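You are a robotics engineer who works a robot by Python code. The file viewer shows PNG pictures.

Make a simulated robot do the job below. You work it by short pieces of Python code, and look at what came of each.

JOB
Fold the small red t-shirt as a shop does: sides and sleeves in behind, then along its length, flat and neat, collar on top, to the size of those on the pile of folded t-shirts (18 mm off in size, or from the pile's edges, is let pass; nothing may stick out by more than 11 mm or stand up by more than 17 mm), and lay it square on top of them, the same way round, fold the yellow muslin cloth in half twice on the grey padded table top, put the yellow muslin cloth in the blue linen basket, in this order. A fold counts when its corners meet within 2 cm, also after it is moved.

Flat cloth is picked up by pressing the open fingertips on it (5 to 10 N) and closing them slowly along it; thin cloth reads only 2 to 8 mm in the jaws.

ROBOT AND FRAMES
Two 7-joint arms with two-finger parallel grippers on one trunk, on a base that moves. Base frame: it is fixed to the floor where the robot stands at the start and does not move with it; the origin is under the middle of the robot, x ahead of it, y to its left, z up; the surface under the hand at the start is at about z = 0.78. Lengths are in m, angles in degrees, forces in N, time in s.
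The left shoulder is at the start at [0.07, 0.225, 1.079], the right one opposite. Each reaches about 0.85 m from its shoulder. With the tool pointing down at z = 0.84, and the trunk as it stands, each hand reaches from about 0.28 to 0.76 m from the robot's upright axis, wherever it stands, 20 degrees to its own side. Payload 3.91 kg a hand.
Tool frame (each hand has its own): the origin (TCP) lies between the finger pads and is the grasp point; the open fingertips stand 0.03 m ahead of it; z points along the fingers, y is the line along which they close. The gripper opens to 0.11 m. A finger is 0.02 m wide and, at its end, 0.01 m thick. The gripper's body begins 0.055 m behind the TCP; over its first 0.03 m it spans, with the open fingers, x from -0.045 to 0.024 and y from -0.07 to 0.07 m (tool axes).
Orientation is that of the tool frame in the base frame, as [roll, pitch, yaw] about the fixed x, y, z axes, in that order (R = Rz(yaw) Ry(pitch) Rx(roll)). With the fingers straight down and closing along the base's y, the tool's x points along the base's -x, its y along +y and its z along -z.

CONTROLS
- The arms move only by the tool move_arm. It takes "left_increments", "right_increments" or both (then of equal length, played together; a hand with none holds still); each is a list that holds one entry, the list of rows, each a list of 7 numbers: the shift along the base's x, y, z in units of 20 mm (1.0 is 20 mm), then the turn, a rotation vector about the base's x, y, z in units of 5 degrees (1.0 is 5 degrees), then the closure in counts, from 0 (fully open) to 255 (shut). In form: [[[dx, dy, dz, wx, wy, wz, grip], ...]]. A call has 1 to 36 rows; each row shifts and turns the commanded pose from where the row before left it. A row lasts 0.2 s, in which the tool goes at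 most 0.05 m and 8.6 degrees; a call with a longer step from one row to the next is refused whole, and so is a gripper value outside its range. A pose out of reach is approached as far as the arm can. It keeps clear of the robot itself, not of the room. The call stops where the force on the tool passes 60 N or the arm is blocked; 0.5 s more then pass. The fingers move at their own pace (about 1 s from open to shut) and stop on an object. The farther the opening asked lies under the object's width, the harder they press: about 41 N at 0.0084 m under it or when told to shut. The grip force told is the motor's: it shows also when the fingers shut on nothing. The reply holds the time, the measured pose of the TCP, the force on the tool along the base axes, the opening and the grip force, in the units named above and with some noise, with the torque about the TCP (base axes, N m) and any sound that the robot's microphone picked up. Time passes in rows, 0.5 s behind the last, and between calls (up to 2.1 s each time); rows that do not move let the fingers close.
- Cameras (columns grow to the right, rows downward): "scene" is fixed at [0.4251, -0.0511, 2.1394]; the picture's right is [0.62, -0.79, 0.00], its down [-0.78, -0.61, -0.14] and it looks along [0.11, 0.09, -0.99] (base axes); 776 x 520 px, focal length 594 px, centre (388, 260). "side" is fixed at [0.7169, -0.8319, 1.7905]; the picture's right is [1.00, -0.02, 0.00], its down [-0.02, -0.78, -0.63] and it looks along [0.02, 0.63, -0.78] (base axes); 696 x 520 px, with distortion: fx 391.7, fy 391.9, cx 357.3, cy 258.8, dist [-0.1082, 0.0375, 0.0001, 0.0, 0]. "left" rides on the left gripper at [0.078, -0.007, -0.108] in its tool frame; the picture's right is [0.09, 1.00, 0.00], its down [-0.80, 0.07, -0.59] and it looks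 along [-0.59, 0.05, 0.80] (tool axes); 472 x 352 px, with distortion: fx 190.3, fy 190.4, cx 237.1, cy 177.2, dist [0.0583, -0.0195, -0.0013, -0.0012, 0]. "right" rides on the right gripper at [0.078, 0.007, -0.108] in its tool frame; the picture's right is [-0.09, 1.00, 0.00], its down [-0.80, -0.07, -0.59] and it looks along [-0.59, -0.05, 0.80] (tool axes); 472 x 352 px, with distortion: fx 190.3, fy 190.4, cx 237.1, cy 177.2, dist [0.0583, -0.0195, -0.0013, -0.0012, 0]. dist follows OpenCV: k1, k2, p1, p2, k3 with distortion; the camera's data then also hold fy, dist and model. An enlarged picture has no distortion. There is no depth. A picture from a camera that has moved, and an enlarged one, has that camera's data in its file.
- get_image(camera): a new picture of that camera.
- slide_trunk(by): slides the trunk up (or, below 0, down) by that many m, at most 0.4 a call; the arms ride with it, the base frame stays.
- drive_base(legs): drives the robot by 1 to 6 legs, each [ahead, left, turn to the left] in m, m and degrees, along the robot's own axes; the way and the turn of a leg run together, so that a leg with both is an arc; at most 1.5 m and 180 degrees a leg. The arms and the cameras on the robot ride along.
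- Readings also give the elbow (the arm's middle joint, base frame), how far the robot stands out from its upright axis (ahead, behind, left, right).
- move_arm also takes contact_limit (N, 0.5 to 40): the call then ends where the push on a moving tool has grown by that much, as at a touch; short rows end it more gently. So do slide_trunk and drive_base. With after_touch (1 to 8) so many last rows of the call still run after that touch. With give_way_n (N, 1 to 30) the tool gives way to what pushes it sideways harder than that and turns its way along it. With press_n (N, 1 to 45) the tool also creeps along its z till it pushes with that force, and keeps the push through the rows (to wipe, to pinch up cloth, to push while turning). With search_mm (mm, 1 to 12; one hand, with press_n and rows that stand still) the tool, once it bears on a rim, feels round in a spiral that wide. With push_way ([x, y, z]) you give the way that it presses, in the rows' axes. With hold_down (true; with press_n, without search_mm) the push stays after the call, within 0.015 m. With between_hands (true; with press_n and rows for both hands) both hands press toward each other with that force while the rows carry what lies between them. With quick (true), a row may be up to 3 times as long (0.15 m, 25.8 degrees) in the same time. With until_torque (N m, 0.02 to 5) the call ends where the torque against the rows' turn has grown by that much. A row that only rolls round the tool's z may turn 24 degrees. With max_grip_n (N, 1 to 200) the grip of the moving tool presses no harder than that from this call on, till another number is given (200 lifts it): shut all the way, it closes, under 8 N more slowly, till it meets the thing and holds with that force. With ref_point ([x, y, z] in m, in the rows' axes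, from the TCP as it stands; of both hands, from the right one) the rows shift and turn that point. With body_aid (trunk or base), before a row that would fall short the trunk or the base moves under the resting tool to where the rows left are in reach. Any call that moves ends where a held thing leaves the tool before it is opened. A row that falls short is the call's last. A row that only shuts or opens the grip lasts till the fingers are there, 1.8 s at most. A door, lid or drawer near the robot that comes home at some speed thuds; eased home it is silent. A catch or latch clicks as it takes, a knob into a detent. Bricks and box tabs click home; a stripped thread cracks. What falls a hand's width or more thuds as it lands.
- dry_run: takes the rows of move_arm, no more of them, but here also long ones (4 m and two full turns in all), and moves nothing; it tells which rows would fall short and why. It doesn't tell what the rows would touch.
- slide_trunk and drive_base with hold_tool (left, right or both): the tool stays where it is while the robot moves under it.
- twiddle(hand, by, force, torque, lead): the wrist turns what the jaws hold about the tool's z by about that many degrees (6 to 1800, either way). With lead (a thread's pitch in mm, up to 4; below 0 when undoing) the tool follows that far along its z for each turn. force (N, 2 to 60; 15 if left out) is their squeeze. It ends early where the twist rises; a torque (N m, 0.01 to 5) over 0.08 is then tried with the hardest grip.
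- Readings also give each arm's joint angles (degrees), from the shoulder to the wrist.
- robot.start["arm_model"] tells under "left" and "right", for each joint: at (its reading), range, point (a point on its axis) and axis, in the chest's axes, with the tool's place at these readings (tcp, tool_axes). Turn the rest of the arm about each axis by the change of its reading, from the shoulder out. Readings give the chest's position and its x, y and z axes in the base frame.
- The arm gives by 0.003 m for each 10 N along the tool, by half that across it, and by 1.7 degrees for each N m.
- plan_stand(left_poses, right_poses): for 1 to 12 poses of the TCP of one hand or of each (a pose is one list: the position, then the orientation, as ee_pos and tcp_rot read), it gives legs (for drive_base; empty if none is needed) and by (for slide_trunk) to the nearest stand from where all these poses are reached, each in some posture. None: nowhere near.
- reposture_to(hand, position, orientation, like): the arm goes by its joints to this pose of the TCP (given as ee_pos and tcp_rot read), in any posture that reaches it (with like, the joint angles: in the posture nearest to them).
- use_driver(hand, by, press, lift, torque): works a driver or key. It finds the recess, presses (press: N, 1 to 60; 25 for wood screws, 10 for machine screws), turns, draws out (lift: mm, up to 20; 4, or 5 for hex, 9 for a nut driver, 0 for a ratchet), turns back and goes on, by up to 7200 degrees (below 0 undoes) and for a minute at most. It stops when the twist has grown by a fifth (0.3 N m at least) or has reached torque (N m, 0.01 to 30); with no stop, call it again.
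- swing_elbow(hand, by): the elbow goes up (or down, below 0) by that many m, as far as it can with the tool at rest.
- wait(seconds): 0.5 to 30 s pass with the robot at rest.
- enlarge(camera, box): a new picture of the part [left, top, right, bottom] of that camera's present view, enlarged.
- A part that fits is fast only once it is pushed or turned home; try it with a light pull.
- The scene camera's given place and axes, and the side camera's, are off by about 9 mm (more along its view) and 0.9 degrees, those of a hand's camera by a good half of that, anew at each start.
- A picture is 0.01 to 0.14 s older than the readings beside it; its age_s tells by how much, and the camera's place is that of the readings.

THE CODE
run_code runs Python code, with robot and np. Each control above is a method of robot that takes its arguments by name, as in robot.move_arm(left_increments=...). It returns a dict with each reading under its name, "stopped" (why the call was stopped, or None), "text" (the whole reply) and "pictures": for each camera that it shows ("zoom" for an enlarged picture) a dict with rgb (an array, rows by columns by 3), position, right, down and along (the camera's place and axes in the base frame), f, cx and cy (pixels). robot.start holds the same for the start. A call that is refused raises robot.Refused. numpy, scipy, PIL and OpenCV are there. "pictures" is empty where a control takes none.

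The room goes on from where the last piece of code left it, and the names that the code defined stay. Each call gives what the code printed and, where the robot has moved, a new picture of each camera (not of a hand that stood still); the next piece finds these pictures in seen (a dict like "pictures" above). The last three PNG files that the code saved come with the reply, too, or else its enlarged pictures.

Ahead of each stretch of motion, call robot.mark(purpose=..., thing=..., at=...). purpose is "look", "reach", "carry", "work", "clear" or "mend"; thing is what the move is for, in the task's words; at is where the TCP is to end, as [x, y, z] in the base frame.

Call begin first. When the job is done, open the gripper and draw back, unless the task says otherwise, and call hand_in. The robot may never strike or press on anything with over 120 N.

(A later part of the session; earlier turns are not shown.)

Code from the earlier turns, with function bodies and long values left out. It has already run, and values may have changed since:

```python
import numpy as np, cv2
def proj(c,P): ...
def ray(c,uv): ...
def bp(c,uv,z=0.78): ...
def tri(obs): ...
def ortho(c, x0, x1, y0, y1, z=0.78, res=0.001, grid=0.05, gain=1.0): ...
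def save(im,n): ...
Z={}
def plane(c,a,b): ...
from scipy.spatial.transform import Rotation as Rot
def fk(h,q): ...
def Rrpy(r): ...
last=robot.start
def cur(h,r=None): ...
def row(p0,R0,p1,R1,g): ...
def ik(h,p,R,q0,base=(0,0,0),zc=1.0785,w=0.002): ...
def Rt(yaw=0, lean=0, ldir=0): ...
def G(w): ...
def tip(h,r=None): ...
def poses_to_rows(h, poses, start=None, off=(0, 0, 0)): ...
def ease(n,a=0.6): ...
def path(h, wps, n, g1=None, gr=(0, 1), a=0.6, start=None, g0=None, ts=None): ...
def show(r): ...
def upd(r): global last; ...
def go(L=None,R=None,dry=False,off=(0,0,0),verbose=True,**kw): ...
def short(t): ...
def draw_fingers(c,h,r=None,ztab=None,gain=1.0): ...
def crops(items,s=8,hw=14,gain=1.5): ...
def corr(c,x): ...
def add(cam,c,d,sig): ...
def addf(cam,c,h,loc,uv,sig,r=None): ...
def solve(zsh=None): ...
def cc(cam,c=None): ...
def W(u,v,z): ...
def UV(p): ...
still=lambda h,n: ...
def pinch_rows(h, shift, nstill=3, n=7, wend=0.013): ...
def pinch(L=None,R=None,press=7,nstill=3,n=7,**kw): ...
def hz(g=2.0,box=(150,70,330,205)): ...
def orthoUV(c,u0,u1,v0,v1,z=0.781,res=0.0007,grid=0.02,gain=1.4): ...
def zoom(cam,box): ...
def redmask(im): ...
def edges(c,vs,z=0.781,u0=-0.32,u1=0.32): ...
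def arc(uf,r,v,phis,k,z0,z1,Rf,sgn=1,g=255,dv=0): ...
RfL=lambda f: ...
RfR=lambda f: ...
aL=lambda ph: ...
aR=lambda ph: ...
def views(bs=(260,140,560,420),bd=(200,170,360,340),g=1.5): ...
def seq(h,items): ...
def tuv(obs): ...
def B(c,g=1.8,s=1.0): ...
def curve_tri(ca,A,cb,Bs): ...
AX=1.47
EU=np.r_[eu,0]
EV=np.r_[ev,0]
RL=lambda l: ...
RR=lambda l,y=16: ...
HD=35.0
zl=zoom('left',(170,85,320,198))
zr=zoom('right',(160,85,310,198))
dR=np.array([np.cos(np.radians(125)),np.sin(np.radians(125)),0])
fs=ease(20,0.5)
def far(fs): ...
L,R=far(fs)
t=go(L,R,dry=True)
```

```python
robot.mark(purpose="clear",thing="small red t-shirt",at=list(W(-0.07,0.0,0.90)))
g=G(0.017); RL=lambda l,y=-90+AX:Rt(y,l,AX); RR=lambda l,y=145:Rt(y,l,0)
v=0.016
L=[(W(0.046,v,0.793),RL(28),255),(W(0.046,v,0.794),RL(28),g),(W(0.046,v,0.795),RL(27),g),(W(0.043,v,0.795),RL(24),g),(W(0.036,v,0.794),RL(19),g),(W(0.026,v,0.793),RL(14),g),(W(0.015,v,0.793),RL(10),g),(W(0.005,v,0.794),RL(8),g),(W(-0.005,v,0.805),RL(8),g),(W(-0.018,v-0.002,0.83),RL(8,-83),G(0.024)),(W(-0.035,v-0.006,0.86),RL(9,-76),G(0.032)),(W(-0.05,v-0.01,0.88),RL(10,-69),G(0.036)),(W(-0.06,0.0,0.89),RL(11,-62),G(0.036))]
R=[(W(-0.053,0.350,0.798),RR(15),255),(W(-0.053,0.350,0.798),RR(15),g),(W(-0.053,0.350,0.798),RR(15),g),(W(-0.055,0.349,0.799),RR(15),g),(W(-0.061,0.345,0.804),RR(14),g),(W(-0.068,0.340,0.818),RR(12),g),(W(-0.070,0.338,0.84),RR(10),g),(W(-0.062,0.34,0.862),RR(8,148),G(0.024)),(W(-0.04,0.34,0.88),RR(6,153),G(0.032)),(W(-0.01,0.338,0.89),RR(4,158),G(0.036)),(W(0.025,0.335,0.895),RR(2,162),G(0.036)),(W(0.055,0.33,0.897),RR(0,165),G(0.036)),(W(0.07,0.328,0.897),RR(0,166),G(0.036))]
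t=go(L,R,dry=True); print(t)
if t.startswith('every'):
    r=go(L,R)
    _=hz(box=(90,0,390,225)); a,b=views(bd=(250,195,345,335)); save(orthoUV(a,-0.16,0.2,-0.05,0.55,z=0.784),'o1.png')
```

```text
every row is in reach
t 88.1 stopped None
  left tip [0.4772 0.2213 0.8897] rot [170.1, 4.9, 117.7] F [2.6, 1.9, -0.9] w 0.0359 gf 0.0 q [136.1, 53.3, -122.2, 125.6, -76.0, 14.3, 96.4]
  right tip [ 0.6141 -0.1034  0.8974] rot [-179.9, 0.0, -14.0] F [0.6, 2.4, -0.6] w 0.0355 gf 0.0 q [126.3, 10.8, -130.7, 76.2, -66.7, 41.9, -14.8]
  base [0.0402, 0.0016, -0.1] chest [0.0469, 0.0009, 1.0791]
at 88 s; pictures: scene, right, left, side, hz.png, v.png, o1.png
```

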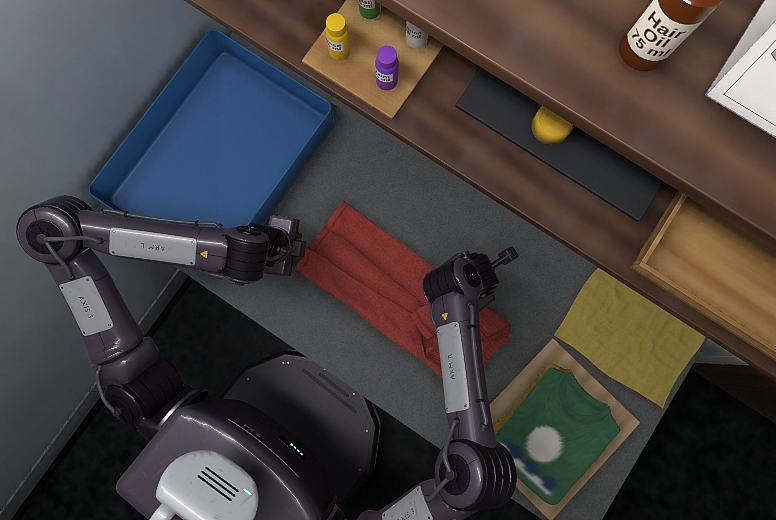

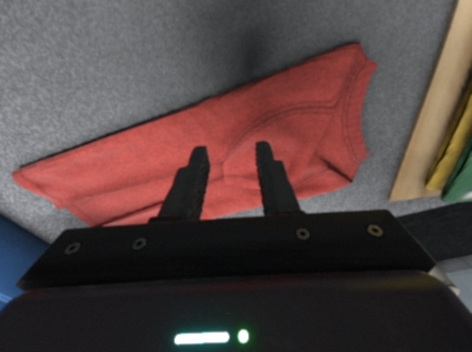

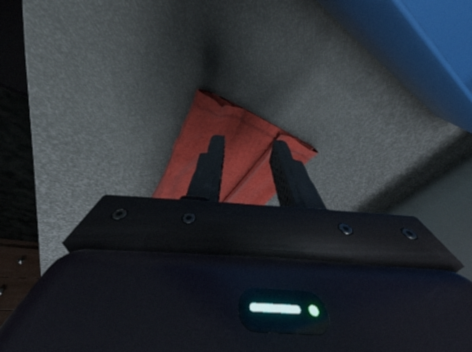

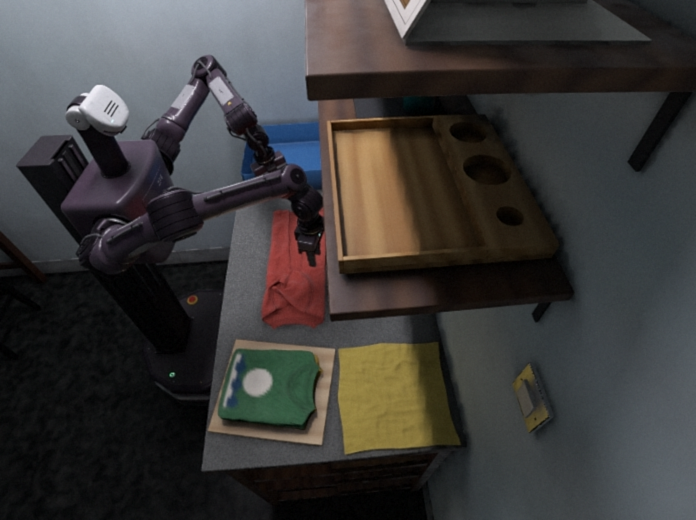

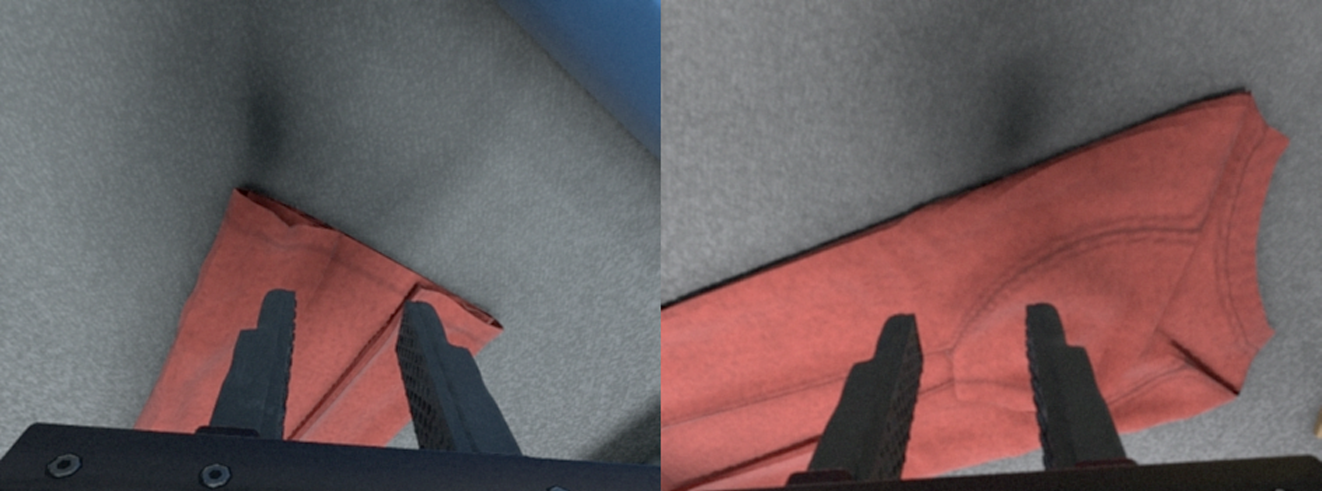

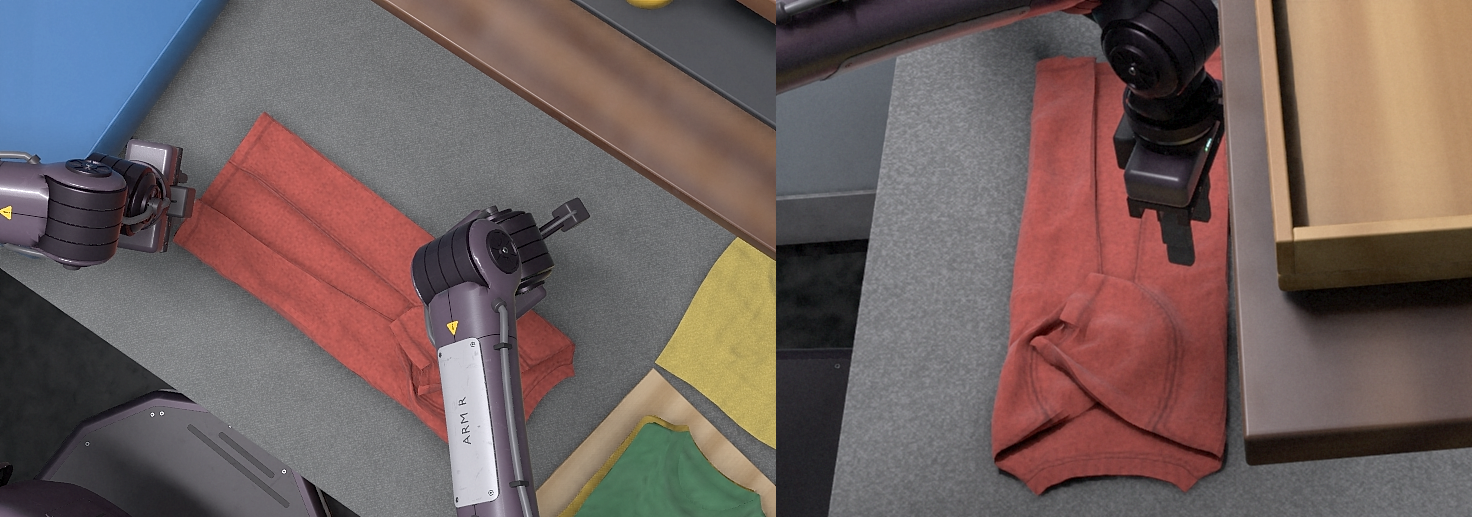

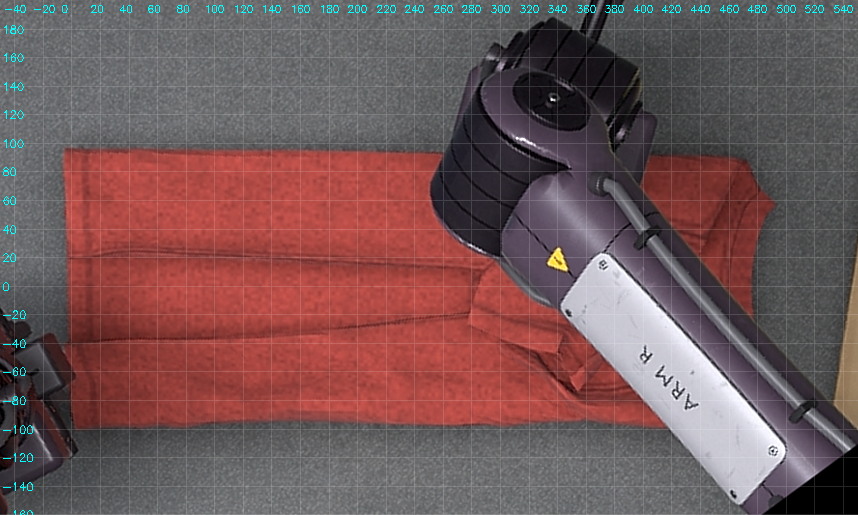

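```python
def emu(poses,B2):
    x,y,th=last['robot x, y, heading']; Rz=Rot.from_euler('z',th-B2[2],degrees=True)
    return [(Rz.apply(np.array(p)-[B2[0],B2[1],0])+[x,y,0],Rz*R,g) for p,R,g in poses]
def chain(h,segs,start):
    out=[]
    for wps,n in segs:
        out+=path(h,wps,n,start=start); start=(np.array(wps[-1][0]),wps[-1][1])
    return out
def Rh(yaw,lu=0,lv=0):
    # yaw, then fingers leaned by lu toward +u (about the closing axis) and by lv toward +v
    return Rot.from_rotvec(-EU*np.radians(lv))*Rt(yaw,lu,AX)
print(Rh(AX,0,30).apply([0,0,1]),EV)
def test(B2,lu=18,uL=-0.066,uR=0.062,lv=-20,lc=35):
    sL=[([(W(uL,0.02,0.83),Rh(AX,lu))],1),([(W(uL,0.02,0.785),Rh(AX,lu))],1),([(W(uL,0.12,0.93),Rh(AX,lu,0)),(W(uL,0.33,0.93),Rh(AX,lu,lv/2)),(W(uL,0.45,0.80),Rh(AX,lu,lv))],10),
        ([(W(uL,0.35,0.87),Rh(AX,lu,10)),(W(uL-.01,0.24,0.79),Rh(AX,lu,lc))],6),([(W(uL-.01,0.45,1.08),Rh(AX,lu,0))],6)]
    sR=[([(W(uR,0.02,0.83),Rh(180+AX,0))],1),([(W(uR,0.02,0.785),Rh(180+AX,0))],1),([(W(uR,0.12,0.93),Rh(180+AX,0,0)),(W(uR,0.33,0.93),Rh(180+AX,0,lv/2)),(W(uR,0.45,0.80),Rh(180+AX,0,lv))],10),
        ([(W(uR,0.35,0.87),Rh(180+AX,0,10)),(W(uR+.01,0.24,0.79),Rh(180+AX,0,lc))],6),([(W(uR+.01,0.45,1.08),Rh(180+AX,0,0))],6)]
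    L=emu(chain('left',sL,(tip('left'),cur('left')[1])),B2); R=emu(chain('right',sR,(tip('right'),cur('right')[1])),B2)
    return go(L,R,dry=True)
for B2 in [(0.045,-0.10,30),(0.048,-0.13,40),(0.05,-0.17,40),(0.05,-0.15,50),(0.05,-0.2,55)]:
    print(B2,test(B2)[:600])
sp=zoom('scene',(440,330,680,520)); dp=zoom('side',(200,330,350,450))
save(np.hstack([ortho(sp,0.32,0.70,-0.62,-0.28,z=0.815,res=0.0005,grid=0.02,gain=1.6),ortho(dp,0.32,0.70,-0.62,-0.28,z=0.815,res=0.0005,grid=0.02,gain=1.8)]),'o1.png')
s,d=cc('scene',Z['s_pile']),cc('side',Z['d_pile'])
for n,a,b in [('gcol L',(422,116),(540,155)),('gcol R',(526,209),(521,327)),('gsh R',(554,273),(471,395)),('gsh L',(357,103),(513,92)),('circle',(346,312),(283,219)),('bar L',(221,309),(205,100)),('bar R',(361,449),(141,327)),('ycol L',(421,108),(556,173))]:
    print(n,*tri([(s,a),(d,b)]))
```

```text
[ 0.0128 -0.4998 -0.866 ] [ 0.0257 -0.9997  0.    ]
(0.045, -0.1, 30) left hand would fall short: row 8, 9, 10, 11, 12, 13, 14, 15, 22, 23, 24 (row 8: the arm would meet the robot's body; short by 0.035 m and 2.0 degrees; no clear posture reaches the last pose from here; it does with the base 0.0 m ahead and -0.2 to the left; with body_aid the robot looks for a place from which the rows are in reach)
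right hand would fall short: row 18, 22, 23, 24 (row 18: joint 3, 5 at its end (1 is at the shoulder); short by 0.029 m and 4.0 degrees; another posture of the arm reaches the last pose; with body_aid the robot looks for a place from which the rows are in reach)
(0.048, -0.13, 40) left hand would fall short: row 8, 9, 10, 11, 12, 13, 14, 15, 22, 23, 24 (row 8: the arm would meet the robot's body; short by 0.055 m and 3.0 degrees; no clear posture reaches the last pose from here; it does with the base -0.141 m ahead and -0.141 to the left and the trunk moved by 0.15; with body_aid the robot looks for a place from which the rows are in reach)
right hand would fall short: row 9, 10, 11, 12, 13, 14, 18, 19, 21, 22, 23, 24 (row 9: joint 3, 5 at its end (1 is at the shoulder); short by 0.008 m and 0.0 degrees; another posture of the arm reaches the last pose; with body_aid th
(0.05, -0.17, 40) left hand would fall short: row 8, 9, 10, 11, 12, 13, 14, 15, 22, 23, 24 (row 8: the arm would meet the robot's body; short by 0.019 m and 1.0 degrees; no clear posture reaches the last pose from here; it does with the base -0.141 m ahead and -0.141 to the left and the trunk moved by 0.15; with body_aid the robot looks for a place from which the rows are in reach)
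right hand would fall short: row 11, 12, 13, 18, 19, 21, 22, 23, 24 (row 11: joint 3, 5 at its end (1 is at the shoulder); short by 0.058 m and 2.0 degrees; another posture of the arm reaches the last pose; with body_aid the robot lo
(0.05, -0.15, 50) left hand would fall short: row 7, 8, 9, 10, 11, 12, 13, 14, 15, 16, 21, 22, 23, 24 (row 7: the arm would meet the robot's body; short by 0.016 m and 1.0 degrees; no clear posture reaches the last pose from here; it does with the base -0.141 m ahead and -0.141 to the left and the trunk moved by 0.15; with body_aid the robot looks for a place from which the rows are in reach)
right hand would fall short: row 8, 9, 10, 11, 12, 13, 14, 15, 16, 17, 18, 19, 20, 21, 22, 23, 24 (row 8: joint 3, 5 at its end (1 is at the shoulder); short by 0.029 m and 1.0 degrees; another posture of the arm reaches t
(0.05, -0.2, 55) left hand would fall short: row 7, 8, 9, 10, 11, 12, 13, 14, 15, 16, 22, 23, 24 (row 7: the arm would meet the robot's body; short by 0.01 m and 0.0 degrees; no clear posture reaches the last pose from here; it does with the base -0.141 m ahead and -0.141 to the left and the trunk moved by 0.15; with body_aid the robot looks for a place from which the rows are in reach)
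right hand would fall short: row 8, 9, 10, 11, 12, 13, 14, 15, 16, 17, 18, 19, 20, 21, 22, 23, 24 (row 8: joint 3, 5 at its end (1 is at the shoulder); short by 0.027 m and 1.0 degrees; another posture of the arm reaches the la
gcol L [ 0.6316 -0.4084  0.8182] [array([-0.4,  1.2]), array([ 1.6, -0.5])]
gcol R [ 0.6233 -0.5159  0.8149] [array([-0.4,  1.4]), array([ 1.9, -0.7])]
gsh R [ 0.5959 -0.5573  0.8244] [array([-0.2,  0.5]), array([ 0.9, -0.3])]
gsh L [ 0.6104 -0.3624  0.8137] [array([ 0.2, -0.7]), array([-0.7,  0.3])]
circle [ 0.4724 -0.4473  0.8217] [array([-0.3,  1.4]), array([ 1.9, -0.6])]
bar L [ 0.4137 -0.3681  0.8282] [array([-0.6,  3. ]), array([ 3.7, -1.2])]
bar R [ 0.3974 -0.5134  0.8275] [array([-0.1,  0.6]), array([ 1. , -0.3])]
ycol L [ 0.6402 -0.4107  0.794 ] [array([-0.3,  0.9]), array([ 1.3, -0.4])]
at 88 s; pictures: scene, side, o1.png
```

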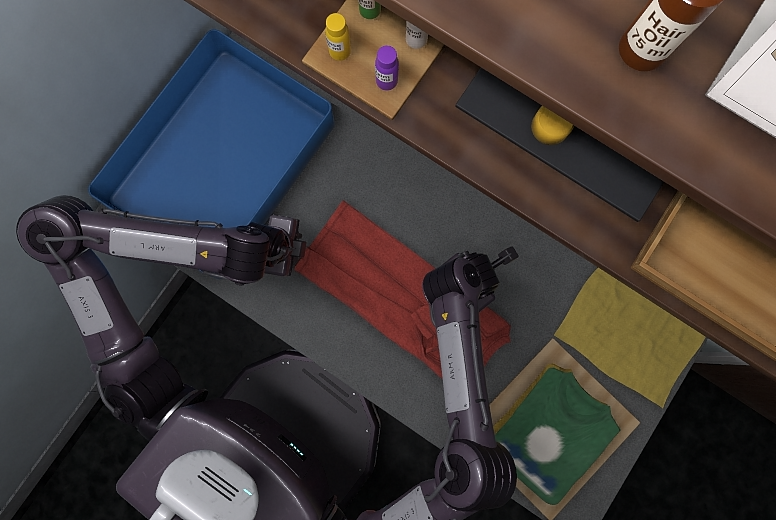

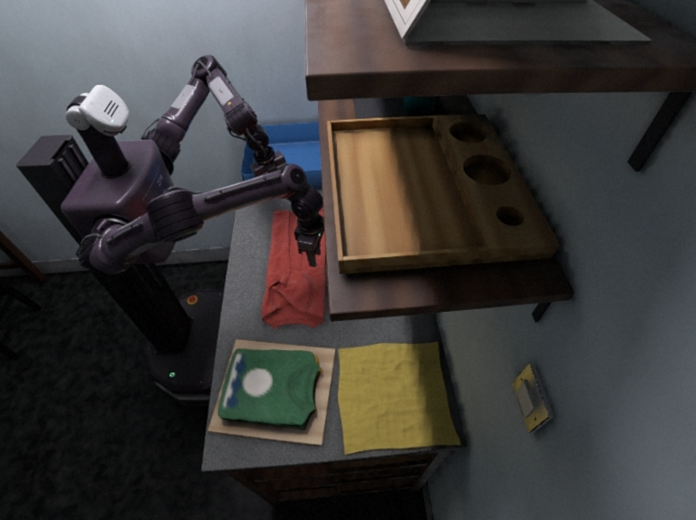

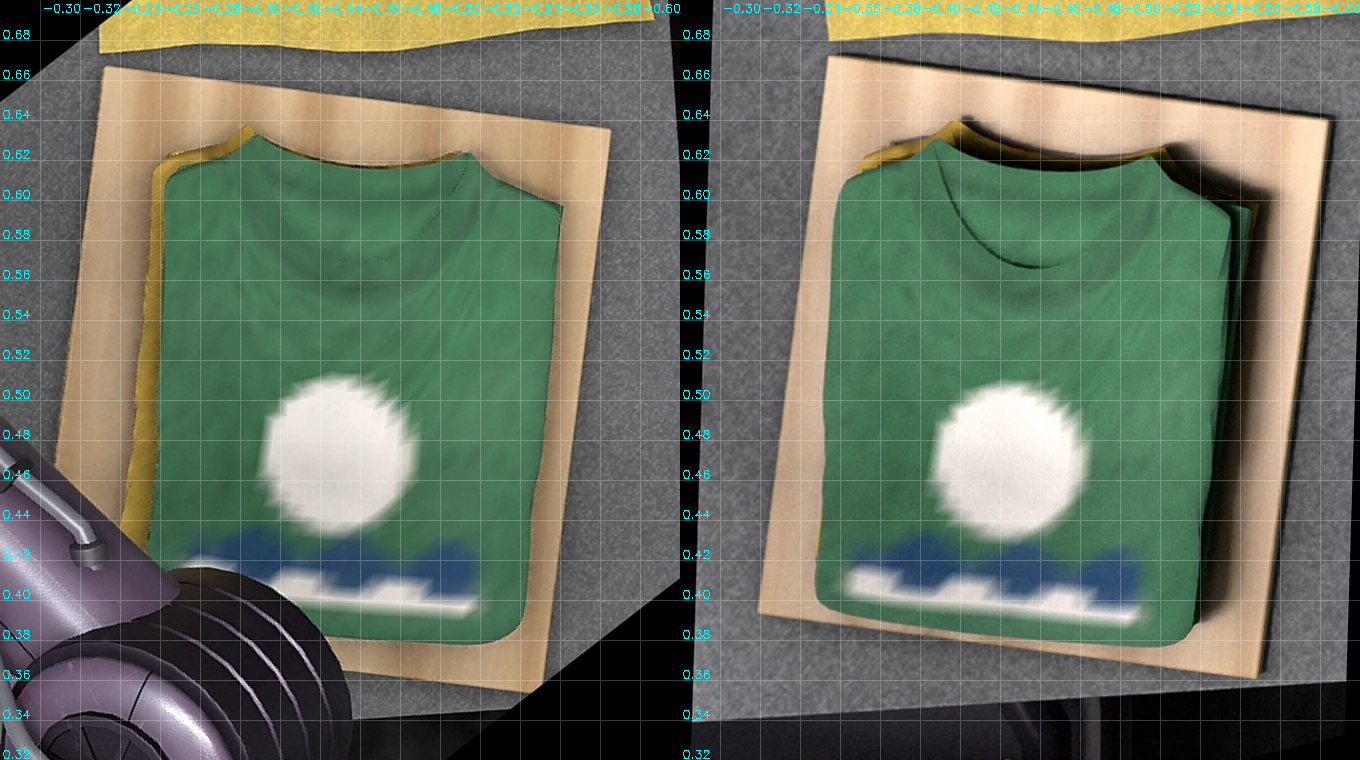

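```python
import re,time
def fails(t):
    out={}
    for h,rows,why in re.findall(r'(left|right) hand would fall short: row ([\d, ]+) \(row \d+: ([^;(]*)',t):
        out[h]=([int(x) for x in rows.replace(' ','').strip(',').split(',')],why.strip())
    return out
def emu(poses,B2,dz=0):
    x,y,th=last['robot x, y, heading']; Rz=Rot.from_euler('z',th-B2[2],degrees=True)
    return [(Rz.apply(np.array(p)-[B2[0],B2[1],dz])+[x,y,0],Rz*R,g) for p,R,g in poses]
ys=np.arange(0.44,-0.25,-0.04)
print(' '*26+' '.join('%3d'%round(y*100) for y in ys))
t0=time.time()
for th in (0,20,40):
  for dz in (0,0.12):
    for z,lu in ((0.79,12),(0.92,12)):
        y0=0.22+0.006*th; sel=[y for y in ys if y<=y0]
        L=[(np.array([0.475,y,z]),Rh(AX,lu),170) for y in sel]; R=[(np.array([0.603,y,z]),Rh(180+AX,0),170) for y in sel]
        f=fails(go(emu(L,(0.045,0,th),dz),emu(R,(0.045,0,th),dz),dry=True))
        s=['  -']*(len(ys)-len(sel))+['%3s'%(('L' if i+1 in f.get('left',[[]])[0] else '')+('R' if i+1 in f.get('right',[[]])[0] else '') or '.') for i in range(len(sel))]
        print('th %2d dz %.2f z %.2f lu %2d'%(th,dz,z,lu),' '.join(s),{k:v[1] for k,v in f.items()})
print(time.time()-t0)
```

```text
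44  40  36  32  28  24  20  16  12   8   4   0  -4  -8 -12 -16 -20 -24
th  0 dz 0.00 z 0.79 lu 12   -   -   -   -   -   -   R   R   R   L   L   L   L   L   L   L   L   L {'left': 'joint 5, 7 at its end', 'right': "the arm would meet the robot's body"}
th  0 dz 0.00 z 0.92 lu 12   -   -   -   -   -   -   R   R  LR  LR   L   L   L   L   L   L   L   L {'left': 'joint 5, 7 at its end', 'right': "the arm would meet the robot's body"}
th  0 dz 0.12 z 0.79 lu 12   -   -   -   -   -   -   R   R   R   .   .   .   .   .   .   .   L   L {'left': "the arm would meet the robot's body", 'right': "the arm would meet the robot's body"}
th  0 dz 0.12 z 0.92 lu 12   -   -   -   -   -   -   R   R   R   L   L   L   L   L   L   L   L   L {'left': 'joint 5, 7 at its end', 'right': "the arm would meet the robot's body"}
th 20 dz 0.00 z 0.79 lu 12   -   -   -   R   R   .   .   .   .   .   .   .   .   L   L   L   L   L {'left': "the arm would meet the robot's body", 'right': "the arm would meet the robot's body"}
th 20 dz 0.00 z 0.92 lu 12   -   -   -   R   R   R   .   .   .   .   .   .   .   L   L   L   L  LR {'left': "the arm would meet the robot's body", 'right': "the arm would meet the robot's body"}
th 20 dz 0.12 z 0.79 lu 12   -   -   -   R   R   .   .   .   .   .   .   .   .   L   L   L   L   L {'left': "the arm would meet the robot's body", 'right': "the arm would meet the robot's body"}
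th 20 dz 0.12 z 0.92 lu 12   -   -   -   R   R   .   .   .   .   .   .   .   .   L   L   L   L   L {'left': "the arm would meet the robot's body", 'right': "the arm would meet the robot's body"}
th 40 dz 0.00 z 0.79 lu 12   R   R   .   .   .   .   .   .   .   .   L   L   L  LR  LR  LR  LR  LR {'left': "the arm would meet the robot's body", 'right': 'joint 3 at its end'}
th 40 dz 0.00 z 0.92 lu 12   R  LR   R   .   .   .   .   .   .   L   L   L  LR  LR  LR  LR  LR  LR {'left': 'the arm would meet the other arm', 'right': 'joint 3 at its end'}
th 40 dz 0.12 z 0.79 lu 12   R   R   R   .   .   .   .   .   .   L   L   L   L   L   L   L   L   L {'left': "the arm would meet the robot's body", 'right': 'joint 3 at its end'}
th 40 dz 0.12 z 0.92 lu 12   R   R   .   .   .   .   .   .   .   .   L   L   L  LR  LR  LR  LR  LR {'left': "the arm would meet the robot's body", 'right': 'joint 3 at its end'}
8.18575406074524
at 88 s; pictures: scene, side
```

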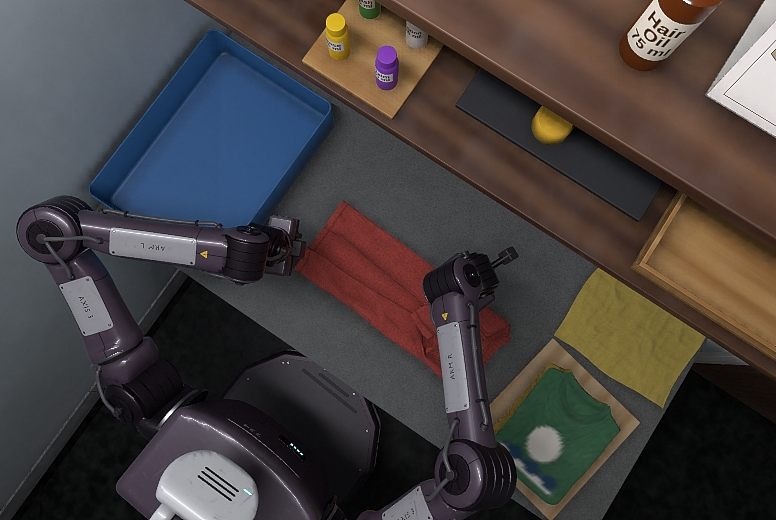

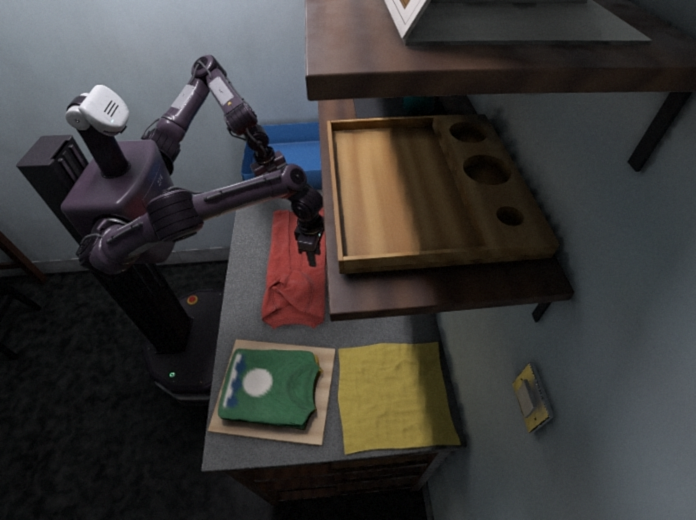

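```python
uL,uR=-0.066,0.060
def both(wps):
    # wps: (v,z,lv,du,lu)
    return ([(W(uL-du,v,z),Rh(AX,lu,lv),170) for v,z,lv,du,lu in wps],[(W(uR+du,v,z),Rh(180+AX,0,lv),170) for v,z,lv,du,lu in wps])
def tA(B,lu,dz=0):
    L,R=both([(0.02,0.83,0,0,lu),(0.02,0.785,0,0,lu),(0.04,0.84,0,0,lu),(0.08,0.89,0,0,lu),(0.13,0.92,0,0,lu)])
    return L,R,fails(go(emu(L,B,dz),emu(R,B,dz),dry=True))
def tB(B,d,lu,dz=0,lv=-15,lc=15):
    L,R=both([(0.13+d,0.92,0,0,lu),(0.44,0.86,lv/2,0,lu),(0.47,0.80,lv,0,lu),(0.51,0.80,-3,0,lu),(0.45,0.86,0,0,lu),(0.33,0.86,lc/2,0.004,lu),(0.22,0.82,lc,0.008,lu),(0.225,0.79,lc,0.008,lu),(0.27,0.85,lc/2,0.008,lu),(0.33,0.9,0,0.008,lu)])
    return fails(go(emu(L,B,dz),emu(R,B,dz),dry=True))
for th in (20,26,32):
    for lu in (6,12):
        print('th',th,'lu',lu,'A',tA((0.04,0.0016,th),lu)[2])
        for d in (0.22,0.26,0.30):
            print('    d',d,tB((0.04+0.0257*d,-d,th),d,lu))
```

```text
th 20 lu 6 A {}
    d 0.22 {'left': ([2, 3, 4, 5], "the arm would meet the robot's body"), 'right': ([7, 8, 9], "the arm would meet the robot's body")}
    d 0.26 {'left': ([3, 4], "the arm would meet the robot's body"), 'right': ([7, 8, 9], "the arm would meet the robot's body")}
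    d 0.3 {'right': ([7, 8, 9, 10], "the arm would meet the robot's body")}
th 20 lu 12 A {}
    d 0.22 {'left': ([3, 4], "the arm would meet the robot's body"), 'right': ([7, 8, 9], "the arm would meet the robot's body")}
    d 0.26 {'left': ([3, 4], "the arm would meet the robot's body"), 'right': ([7, 8, 9], "the arm would meet the robot's body")}
    d 0.3 {'right': ([7, 8, 9, 10], "the arm would meet the robot's body")}
th 26 lu 6 A {}
    d 0.22 {'left': ([2, 3, 4, 5], "the arm would meet the robot's body"), 'right': ([7, 8], 'joint 3, 5 at its end')}
    d 0.26 {'left': ([2, 3, 4, 5], "the arm would meet the robot's body"), 'right': ([7, 8, 9], 'joint 3, 5 at its end')}
    d 0.3 {'left': ([3, 4], "the arm would meet the robot's body"), 'right': ([7, 8, 9], 'joint 3, 5 at its end')}
th 26 lu 12 A {}
    d 0.22 {'left': ([2, 3, 4, 5], "the arm would meet the robot's body"), 'right': ([7, 8], 'joint 3, 5 at its end')}
    d 0.26 {'left': ([3, 4], "the arm would meet the robot's body"), 'right': ([7, 8, 9], 'joint 3, 5 at its end')}
    d 0.3 {'left': ([3, 4], "the arm would meet the robot's body"), 'right': ([7, 8, 9], 'joint 3, 5 at its end')}
th 32 lu 6 A {}
    d 0.22 {'left': ([2, 3, 4, 5, 6], "the arm would meet the robot's body")}
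    d 0.26 {'left': ([2, 3, 4, 5], "the arm would meet the robot's body"), 'right': ([7, 8], 'joint 3, 5 at its end')}
    d 0.3 {'left': ([2, 3, 4, 5], "the arm would meet the robot's body"), 'right': ([7, 8, 9], 'joint 3, 5 at its end')}
th 32 lu 12 A {}
    d 0.22 {'left': ([2, 3, 4, 5], "the arm would meet the robot's body")}
    d 0.26 {'left': ([2, 3, 4, 5], "the arm would meet the robot's body"), 'right': ([7, 8], 'joint 3, 5 at its end')}
    d 0.3 {'left': ([3, 4], "the arm would meet the robot's body"), 'right': ([7, 8, 9], 'joint 3, 5 at its end')}
at 88 s; pictures: scene, side
```

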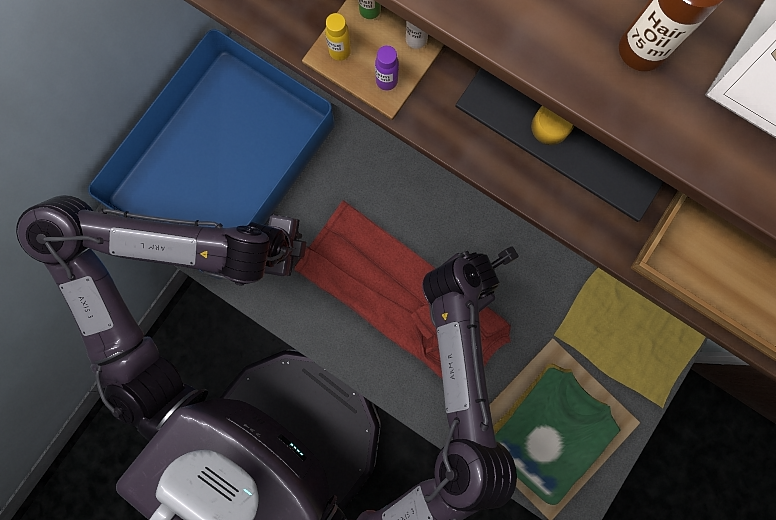

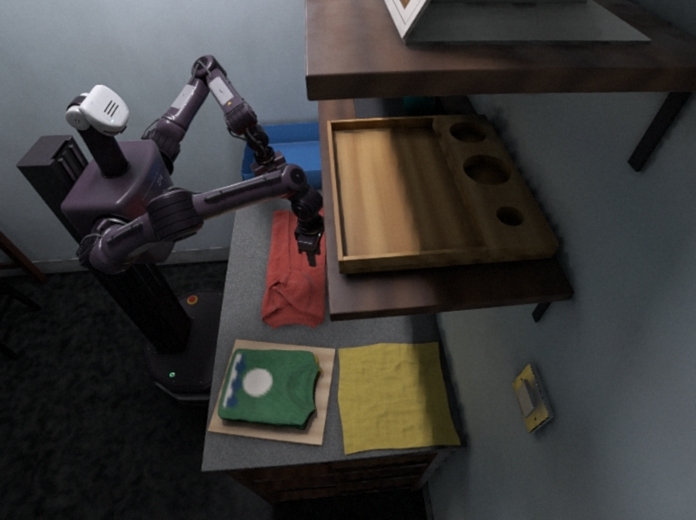

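```python
robot.mark(purpose="reach",thing="small red t-shirt",at=list(W(uR,0.02,0.84)))
r=upd(robot.drive_base(legs=[[0,0,20]],hold_tool='left')); show(r)
lu=10
L=path('left',[(W(uL,0.008,0.86),Rh(-20,lu)),(W(uL,0.016,0.812),Rh(AX,lu))],11,g1=G(0.032),gr=(0,0.3),a=0.4)
R=path('right',[(W(uR+0.004,0.04,0.86),Rh(182,0)),(W(uR,0.014,0.812),Rh(180+AX,0))],11,g1=G(0.032),gr=(0,0.3),a=0.4)
t=go(L,R,dry=True); print(t)
if t.startswith('every') and r['stopped'] is None:
    r=go(L,R)
    zl=zoom('left',(150,70,340,212)); zr=zoom('right',(135,70,325,212))
    save(cv2.resize(np.hstack([draw_fingers(zl,'left',ztab=0.787,gain=2.2),draw_fingers(zr,'right',ztab=0.787,gain=1.6)]),None,fx=1.5,fy=1.5),'o1.png')
    save(np.hstack([orthoUV(zl,-0.12,0.0,-0.04,0.07,z=0.786,res=0.0002,grid=0.01,gain=2.2),orthoUV(zr,0.0,0.12,-0.04,0.07,z=0.786,res=0.0002,grid=0.01,gain=1.6)]),'o2.png')
```

```text
t 91.6 stopped None
  left tip [0.4768 0.222  0.8897] rot [170.2, 4.7, 117.8] F [0.5, 0.9, -0.5] w 0.0359 gf 0.0 q [126.7, 24.1, -114.4, 107.6, -66.9, 19.1, 91.1]
  right tip [0.6152 0.0989 0.8975] rot [-179.9, 0.0, 6.1] F [-0.6, 1.7, -1.9] w 0.0355 gf 0.1 q [126.4, 10.9, -130.7, 76.3, -66.7, 41.9, -14.8]
  base [0.0418, -0.0015, 20.1] chest [0.047, 0.0019, 1.0787]
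every row is in reach
t 94.3 stopped None
  left tip [0.4714 0.2049 0.8121] rot [180.0, 10.1, -178.4] F [1.1, 1.8, -0.5] w 0.0328 gf 0.0 q [112.5, 22.9, -111.2, 107.4, -68.0, 6.7, 155.5]
  right tip [0.5974 0.2102 0.8114] rot [-180.0, -0.2, 1.5] F [-0.8, 1.3, 0.5] w 0.0324 gf 0.1 q [111.1, -8.0, -130.2, 55.9, -63.9, 40.4, -5.4]
  base [0.0418, -0.0015, 20.1] chest [0.0471, 0.0025, 1.078]
at 94 s; pictures: scene, right, left, side, o1.png, o2.png
```

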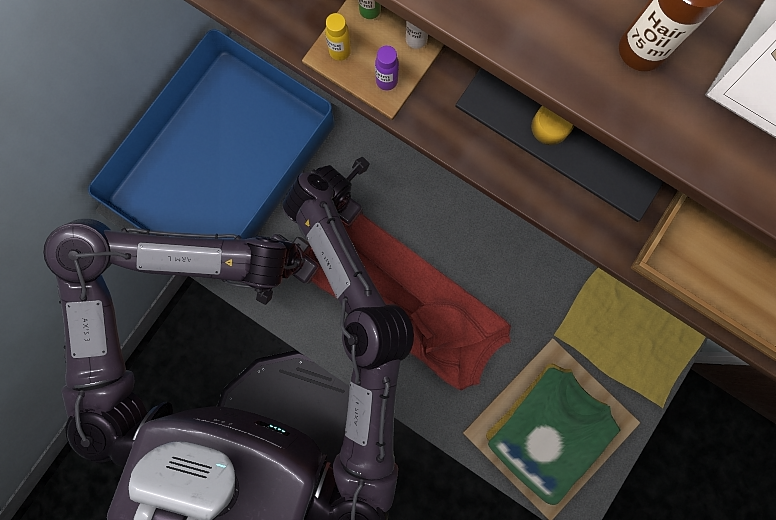

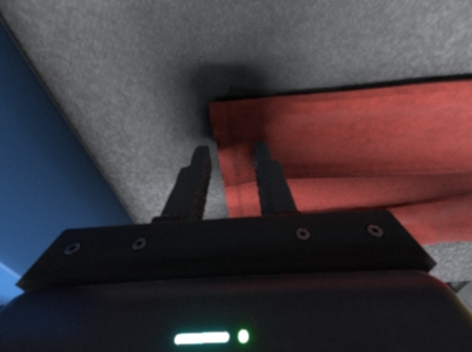

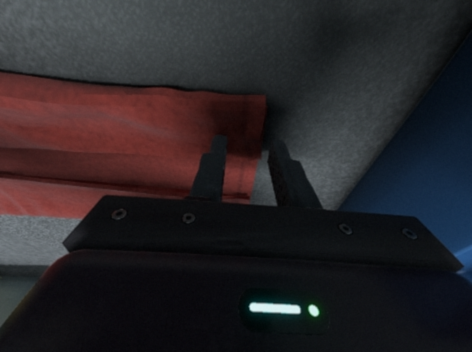

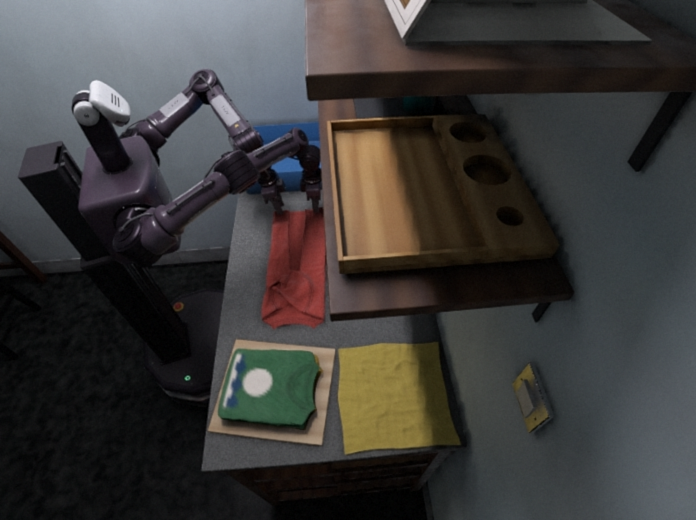

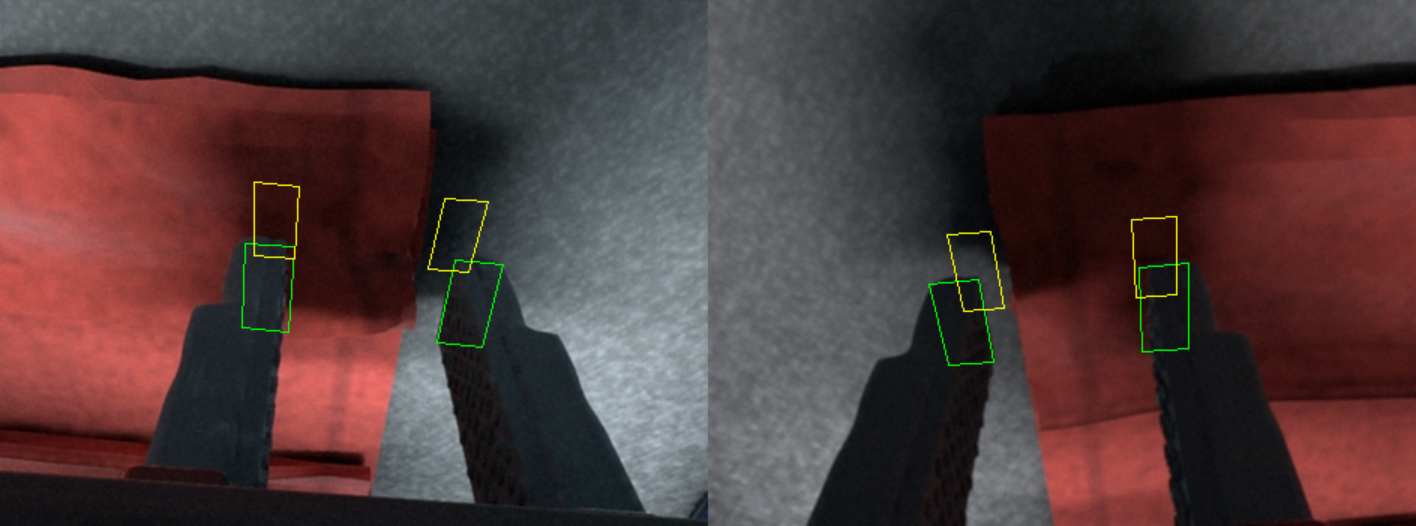

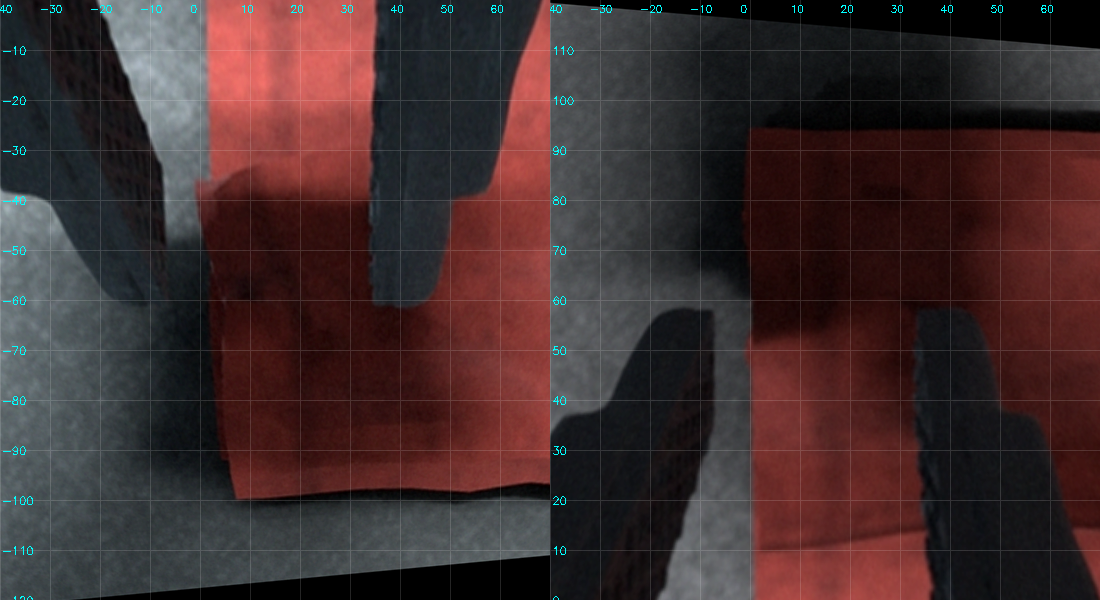

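```python
robot.mark(purpose="work",thing="small red t-shirt",at=list(W(uR,0.034,0.816)))
L=path('left',[(W(uL,0.024,0.80),Rh(AX,lu)),(W(uL,0.024,0.7915),Rh(AX,lu))],3)
R=path('right',[(W(uR+0.002,0.021,0.80),Rh(180+AX,0)),(W(uR+0.002,0.021,0.788),Rh(180+AX,0))],3)
r=go(L,R)
r=pinch(EV*0.95,EV*0.95,press=8,nstill=7,n=5,wend=0.016,push_way=[0,0,-1]) if False else pinch(EV*0.9,EV*0.9,press=8,nstill=7,n=5,push_way=[0,0,-1])
print(UV(tip('left')),UV(tip('right')))
_=hz(box=(150,70,330,205))
```

```text
t 95.4 stopped None
  left tip [0.4726 0.1963 0.791 ] rot [180.0, 10.0, -178.5] F [1.7, 1.9, -1.8] w 0.0328 gf 0.1 q [109.8, 21.0, -112.0, 106.2, -66.7, 4.4, 156.0]
  right tip [0.6007 0.2031 0.7883] rot [-180.0, -0.1, 1.5] F [1.2, 0.7, 0.3] w 0.0324 gf 0.2 q [107.8, -6.5, -128.8, 55.6, -64.4, 36.8, -6.8]
  base [0.0418, -0.0015, 20.1] chest [0.0472, 0.0025, 1.0784]
t 99.0 stopped None
  left tip [0.4729 0.1865 0.7857] rot [179.8, 10.3, -178.5] F [3.1, 6.8, 8.6] w 0.0027 gf 40.9 q [108.6, 19.1, -111.5, 105.3, -66.9, 3.2, 157.1]
  right tip [0.6001 0.1941 0.7842] rot [-179.6, 0.1, 1.6] F [-0.1, 6.0, 7.7] w 0.0047 gf 6.0 q [107.7, -3.9, -127.9, 58.4, -63.7, 35.0, -6.7]
  base [0.0418, -0.0014, 20.1] chest [0.0456, 0.003, 1.0784]
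[[-0.0655  0.0342]] [[0.0619 0.0299]]
at 99 s; pictures: scene, right, left, side, hz.png
```

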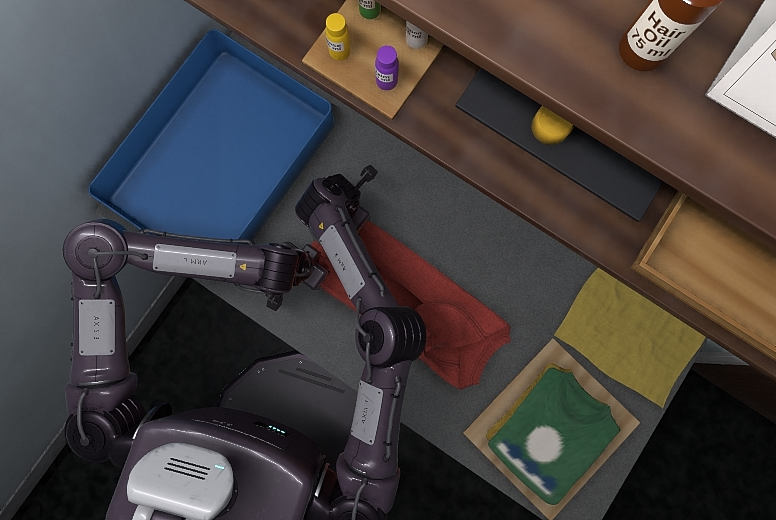

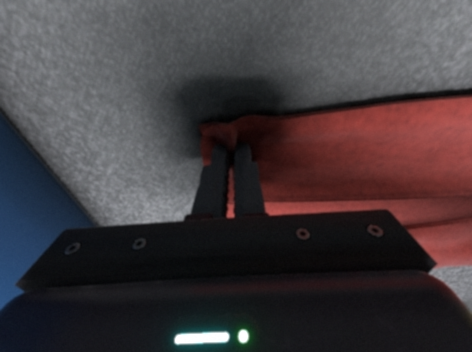

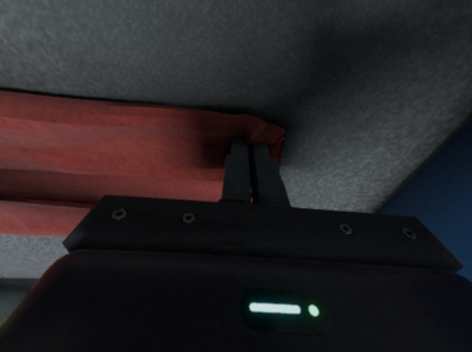

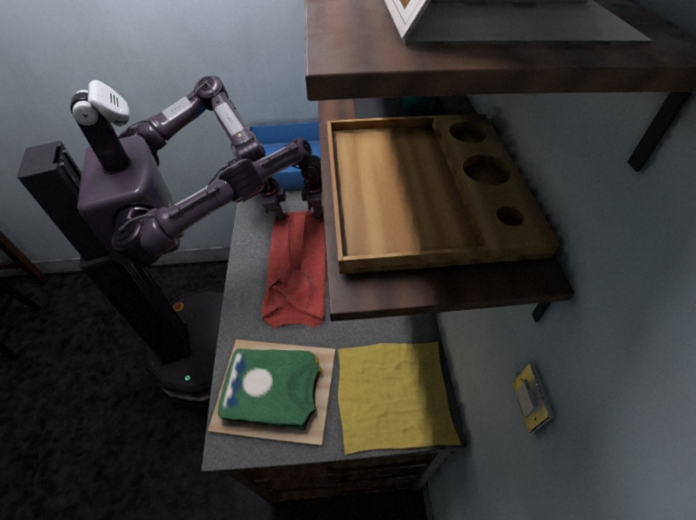

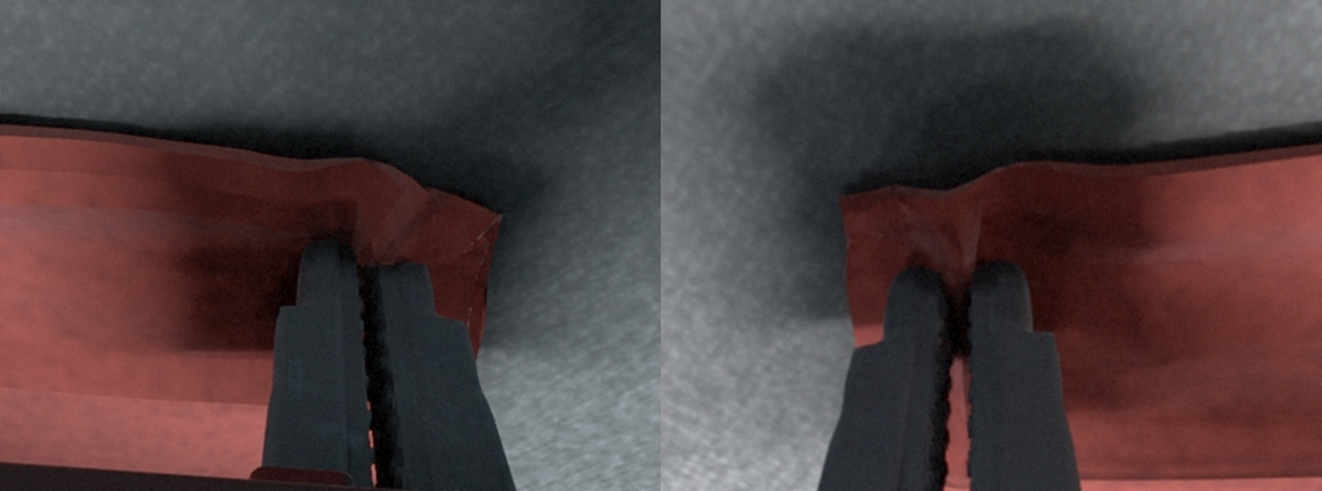

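```python
robot.mark(purpose="mend",thing="small red t-shirt",at=list(W(0.088,0.016,0.825)))
uL2,uR2=-0.090,0.087
gs=[G(0.012),G(0.02),G(0.027),G(0.033),G(0.033)]
fr=[0,0.2,0.5,0.8,1.0]
L=[(W(-0.0655,0.0342-0.011*f,0.7885),Rh(AX,lu),g) for f,g in zip(fr,gs)]
R=[(W(0.0619,0.030-0.010*f,0.787),Rh(180+AX,0),g) for f,g in zip(fr,gs)]
L+=path('left',[(W(-0.072,0.022,0.806),Rh(AX,7,2)),(W(uL2,0.0195,0.803),Rh(AX,2,7))],4,start=L[-1][:2],g0=gs[-1])
R+=path('right',[(W(0.068,0.018,0.804),Rh(180+AX,0,2)),(W(uR2,0.0145,0.801),Rh(180+AX,0,7))],4,start=R[-1][:2],g0=gs[-1])
t=go(L,R,dry=True); print(t)
print(go(L+[(W(uL2,0.0195,0.78),Rh(AX,2,7),170)],R+[(W(uR2,0.0145,0.78),Rh(180+AX,0,7),170)],dry=True))
if t.startswith('every'):
    r=go(L,R)
    zl=zoom('left',(150,70,340,212)); zr=zoom('right',(135,70,325,212))
    save(cv2.resize(np.hstack([draw_fingers(zl,'left',ztab=0.784,gain=2.2),draw_fingers(zr,'right',ztab=0.784,gain=1.6)]),None,fx=1.5,fy=1.5),'o1.png')
    save(np.hstack([orthoUV(zl,-0.13,-0.01,-0.04,0.07,z=0.786,res=0.0002,grid=0.01,gain=2.2),orthoUV(zr,0.01,0.13,-0.04,0.07,z=0.786,res=0.0002,grid=0.01,gain=1.6)]),'o2.png')
    print(UV(tip('left')),UV(tip('right')))
```

```text
right hand would fall short: row 9 (row 9: joint 3 at its end (1 is at the shoulder); short by 0.007 m and 1.0 degrees; another posture of the arm reaches the last pose; with body_aid the robot looks for a place from which the rows are in reach)
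right hand would fall short: row 9 (row 9: joint 3 at its end (1 is at the shoulder); short by 0.007 m and 1.0 degrees; the last pose is in reach with the trunk moved by -0.1 m; with body_aid the robot looks for a place from which the rows are in reach)
at 99 s; pictures: scene, side
```

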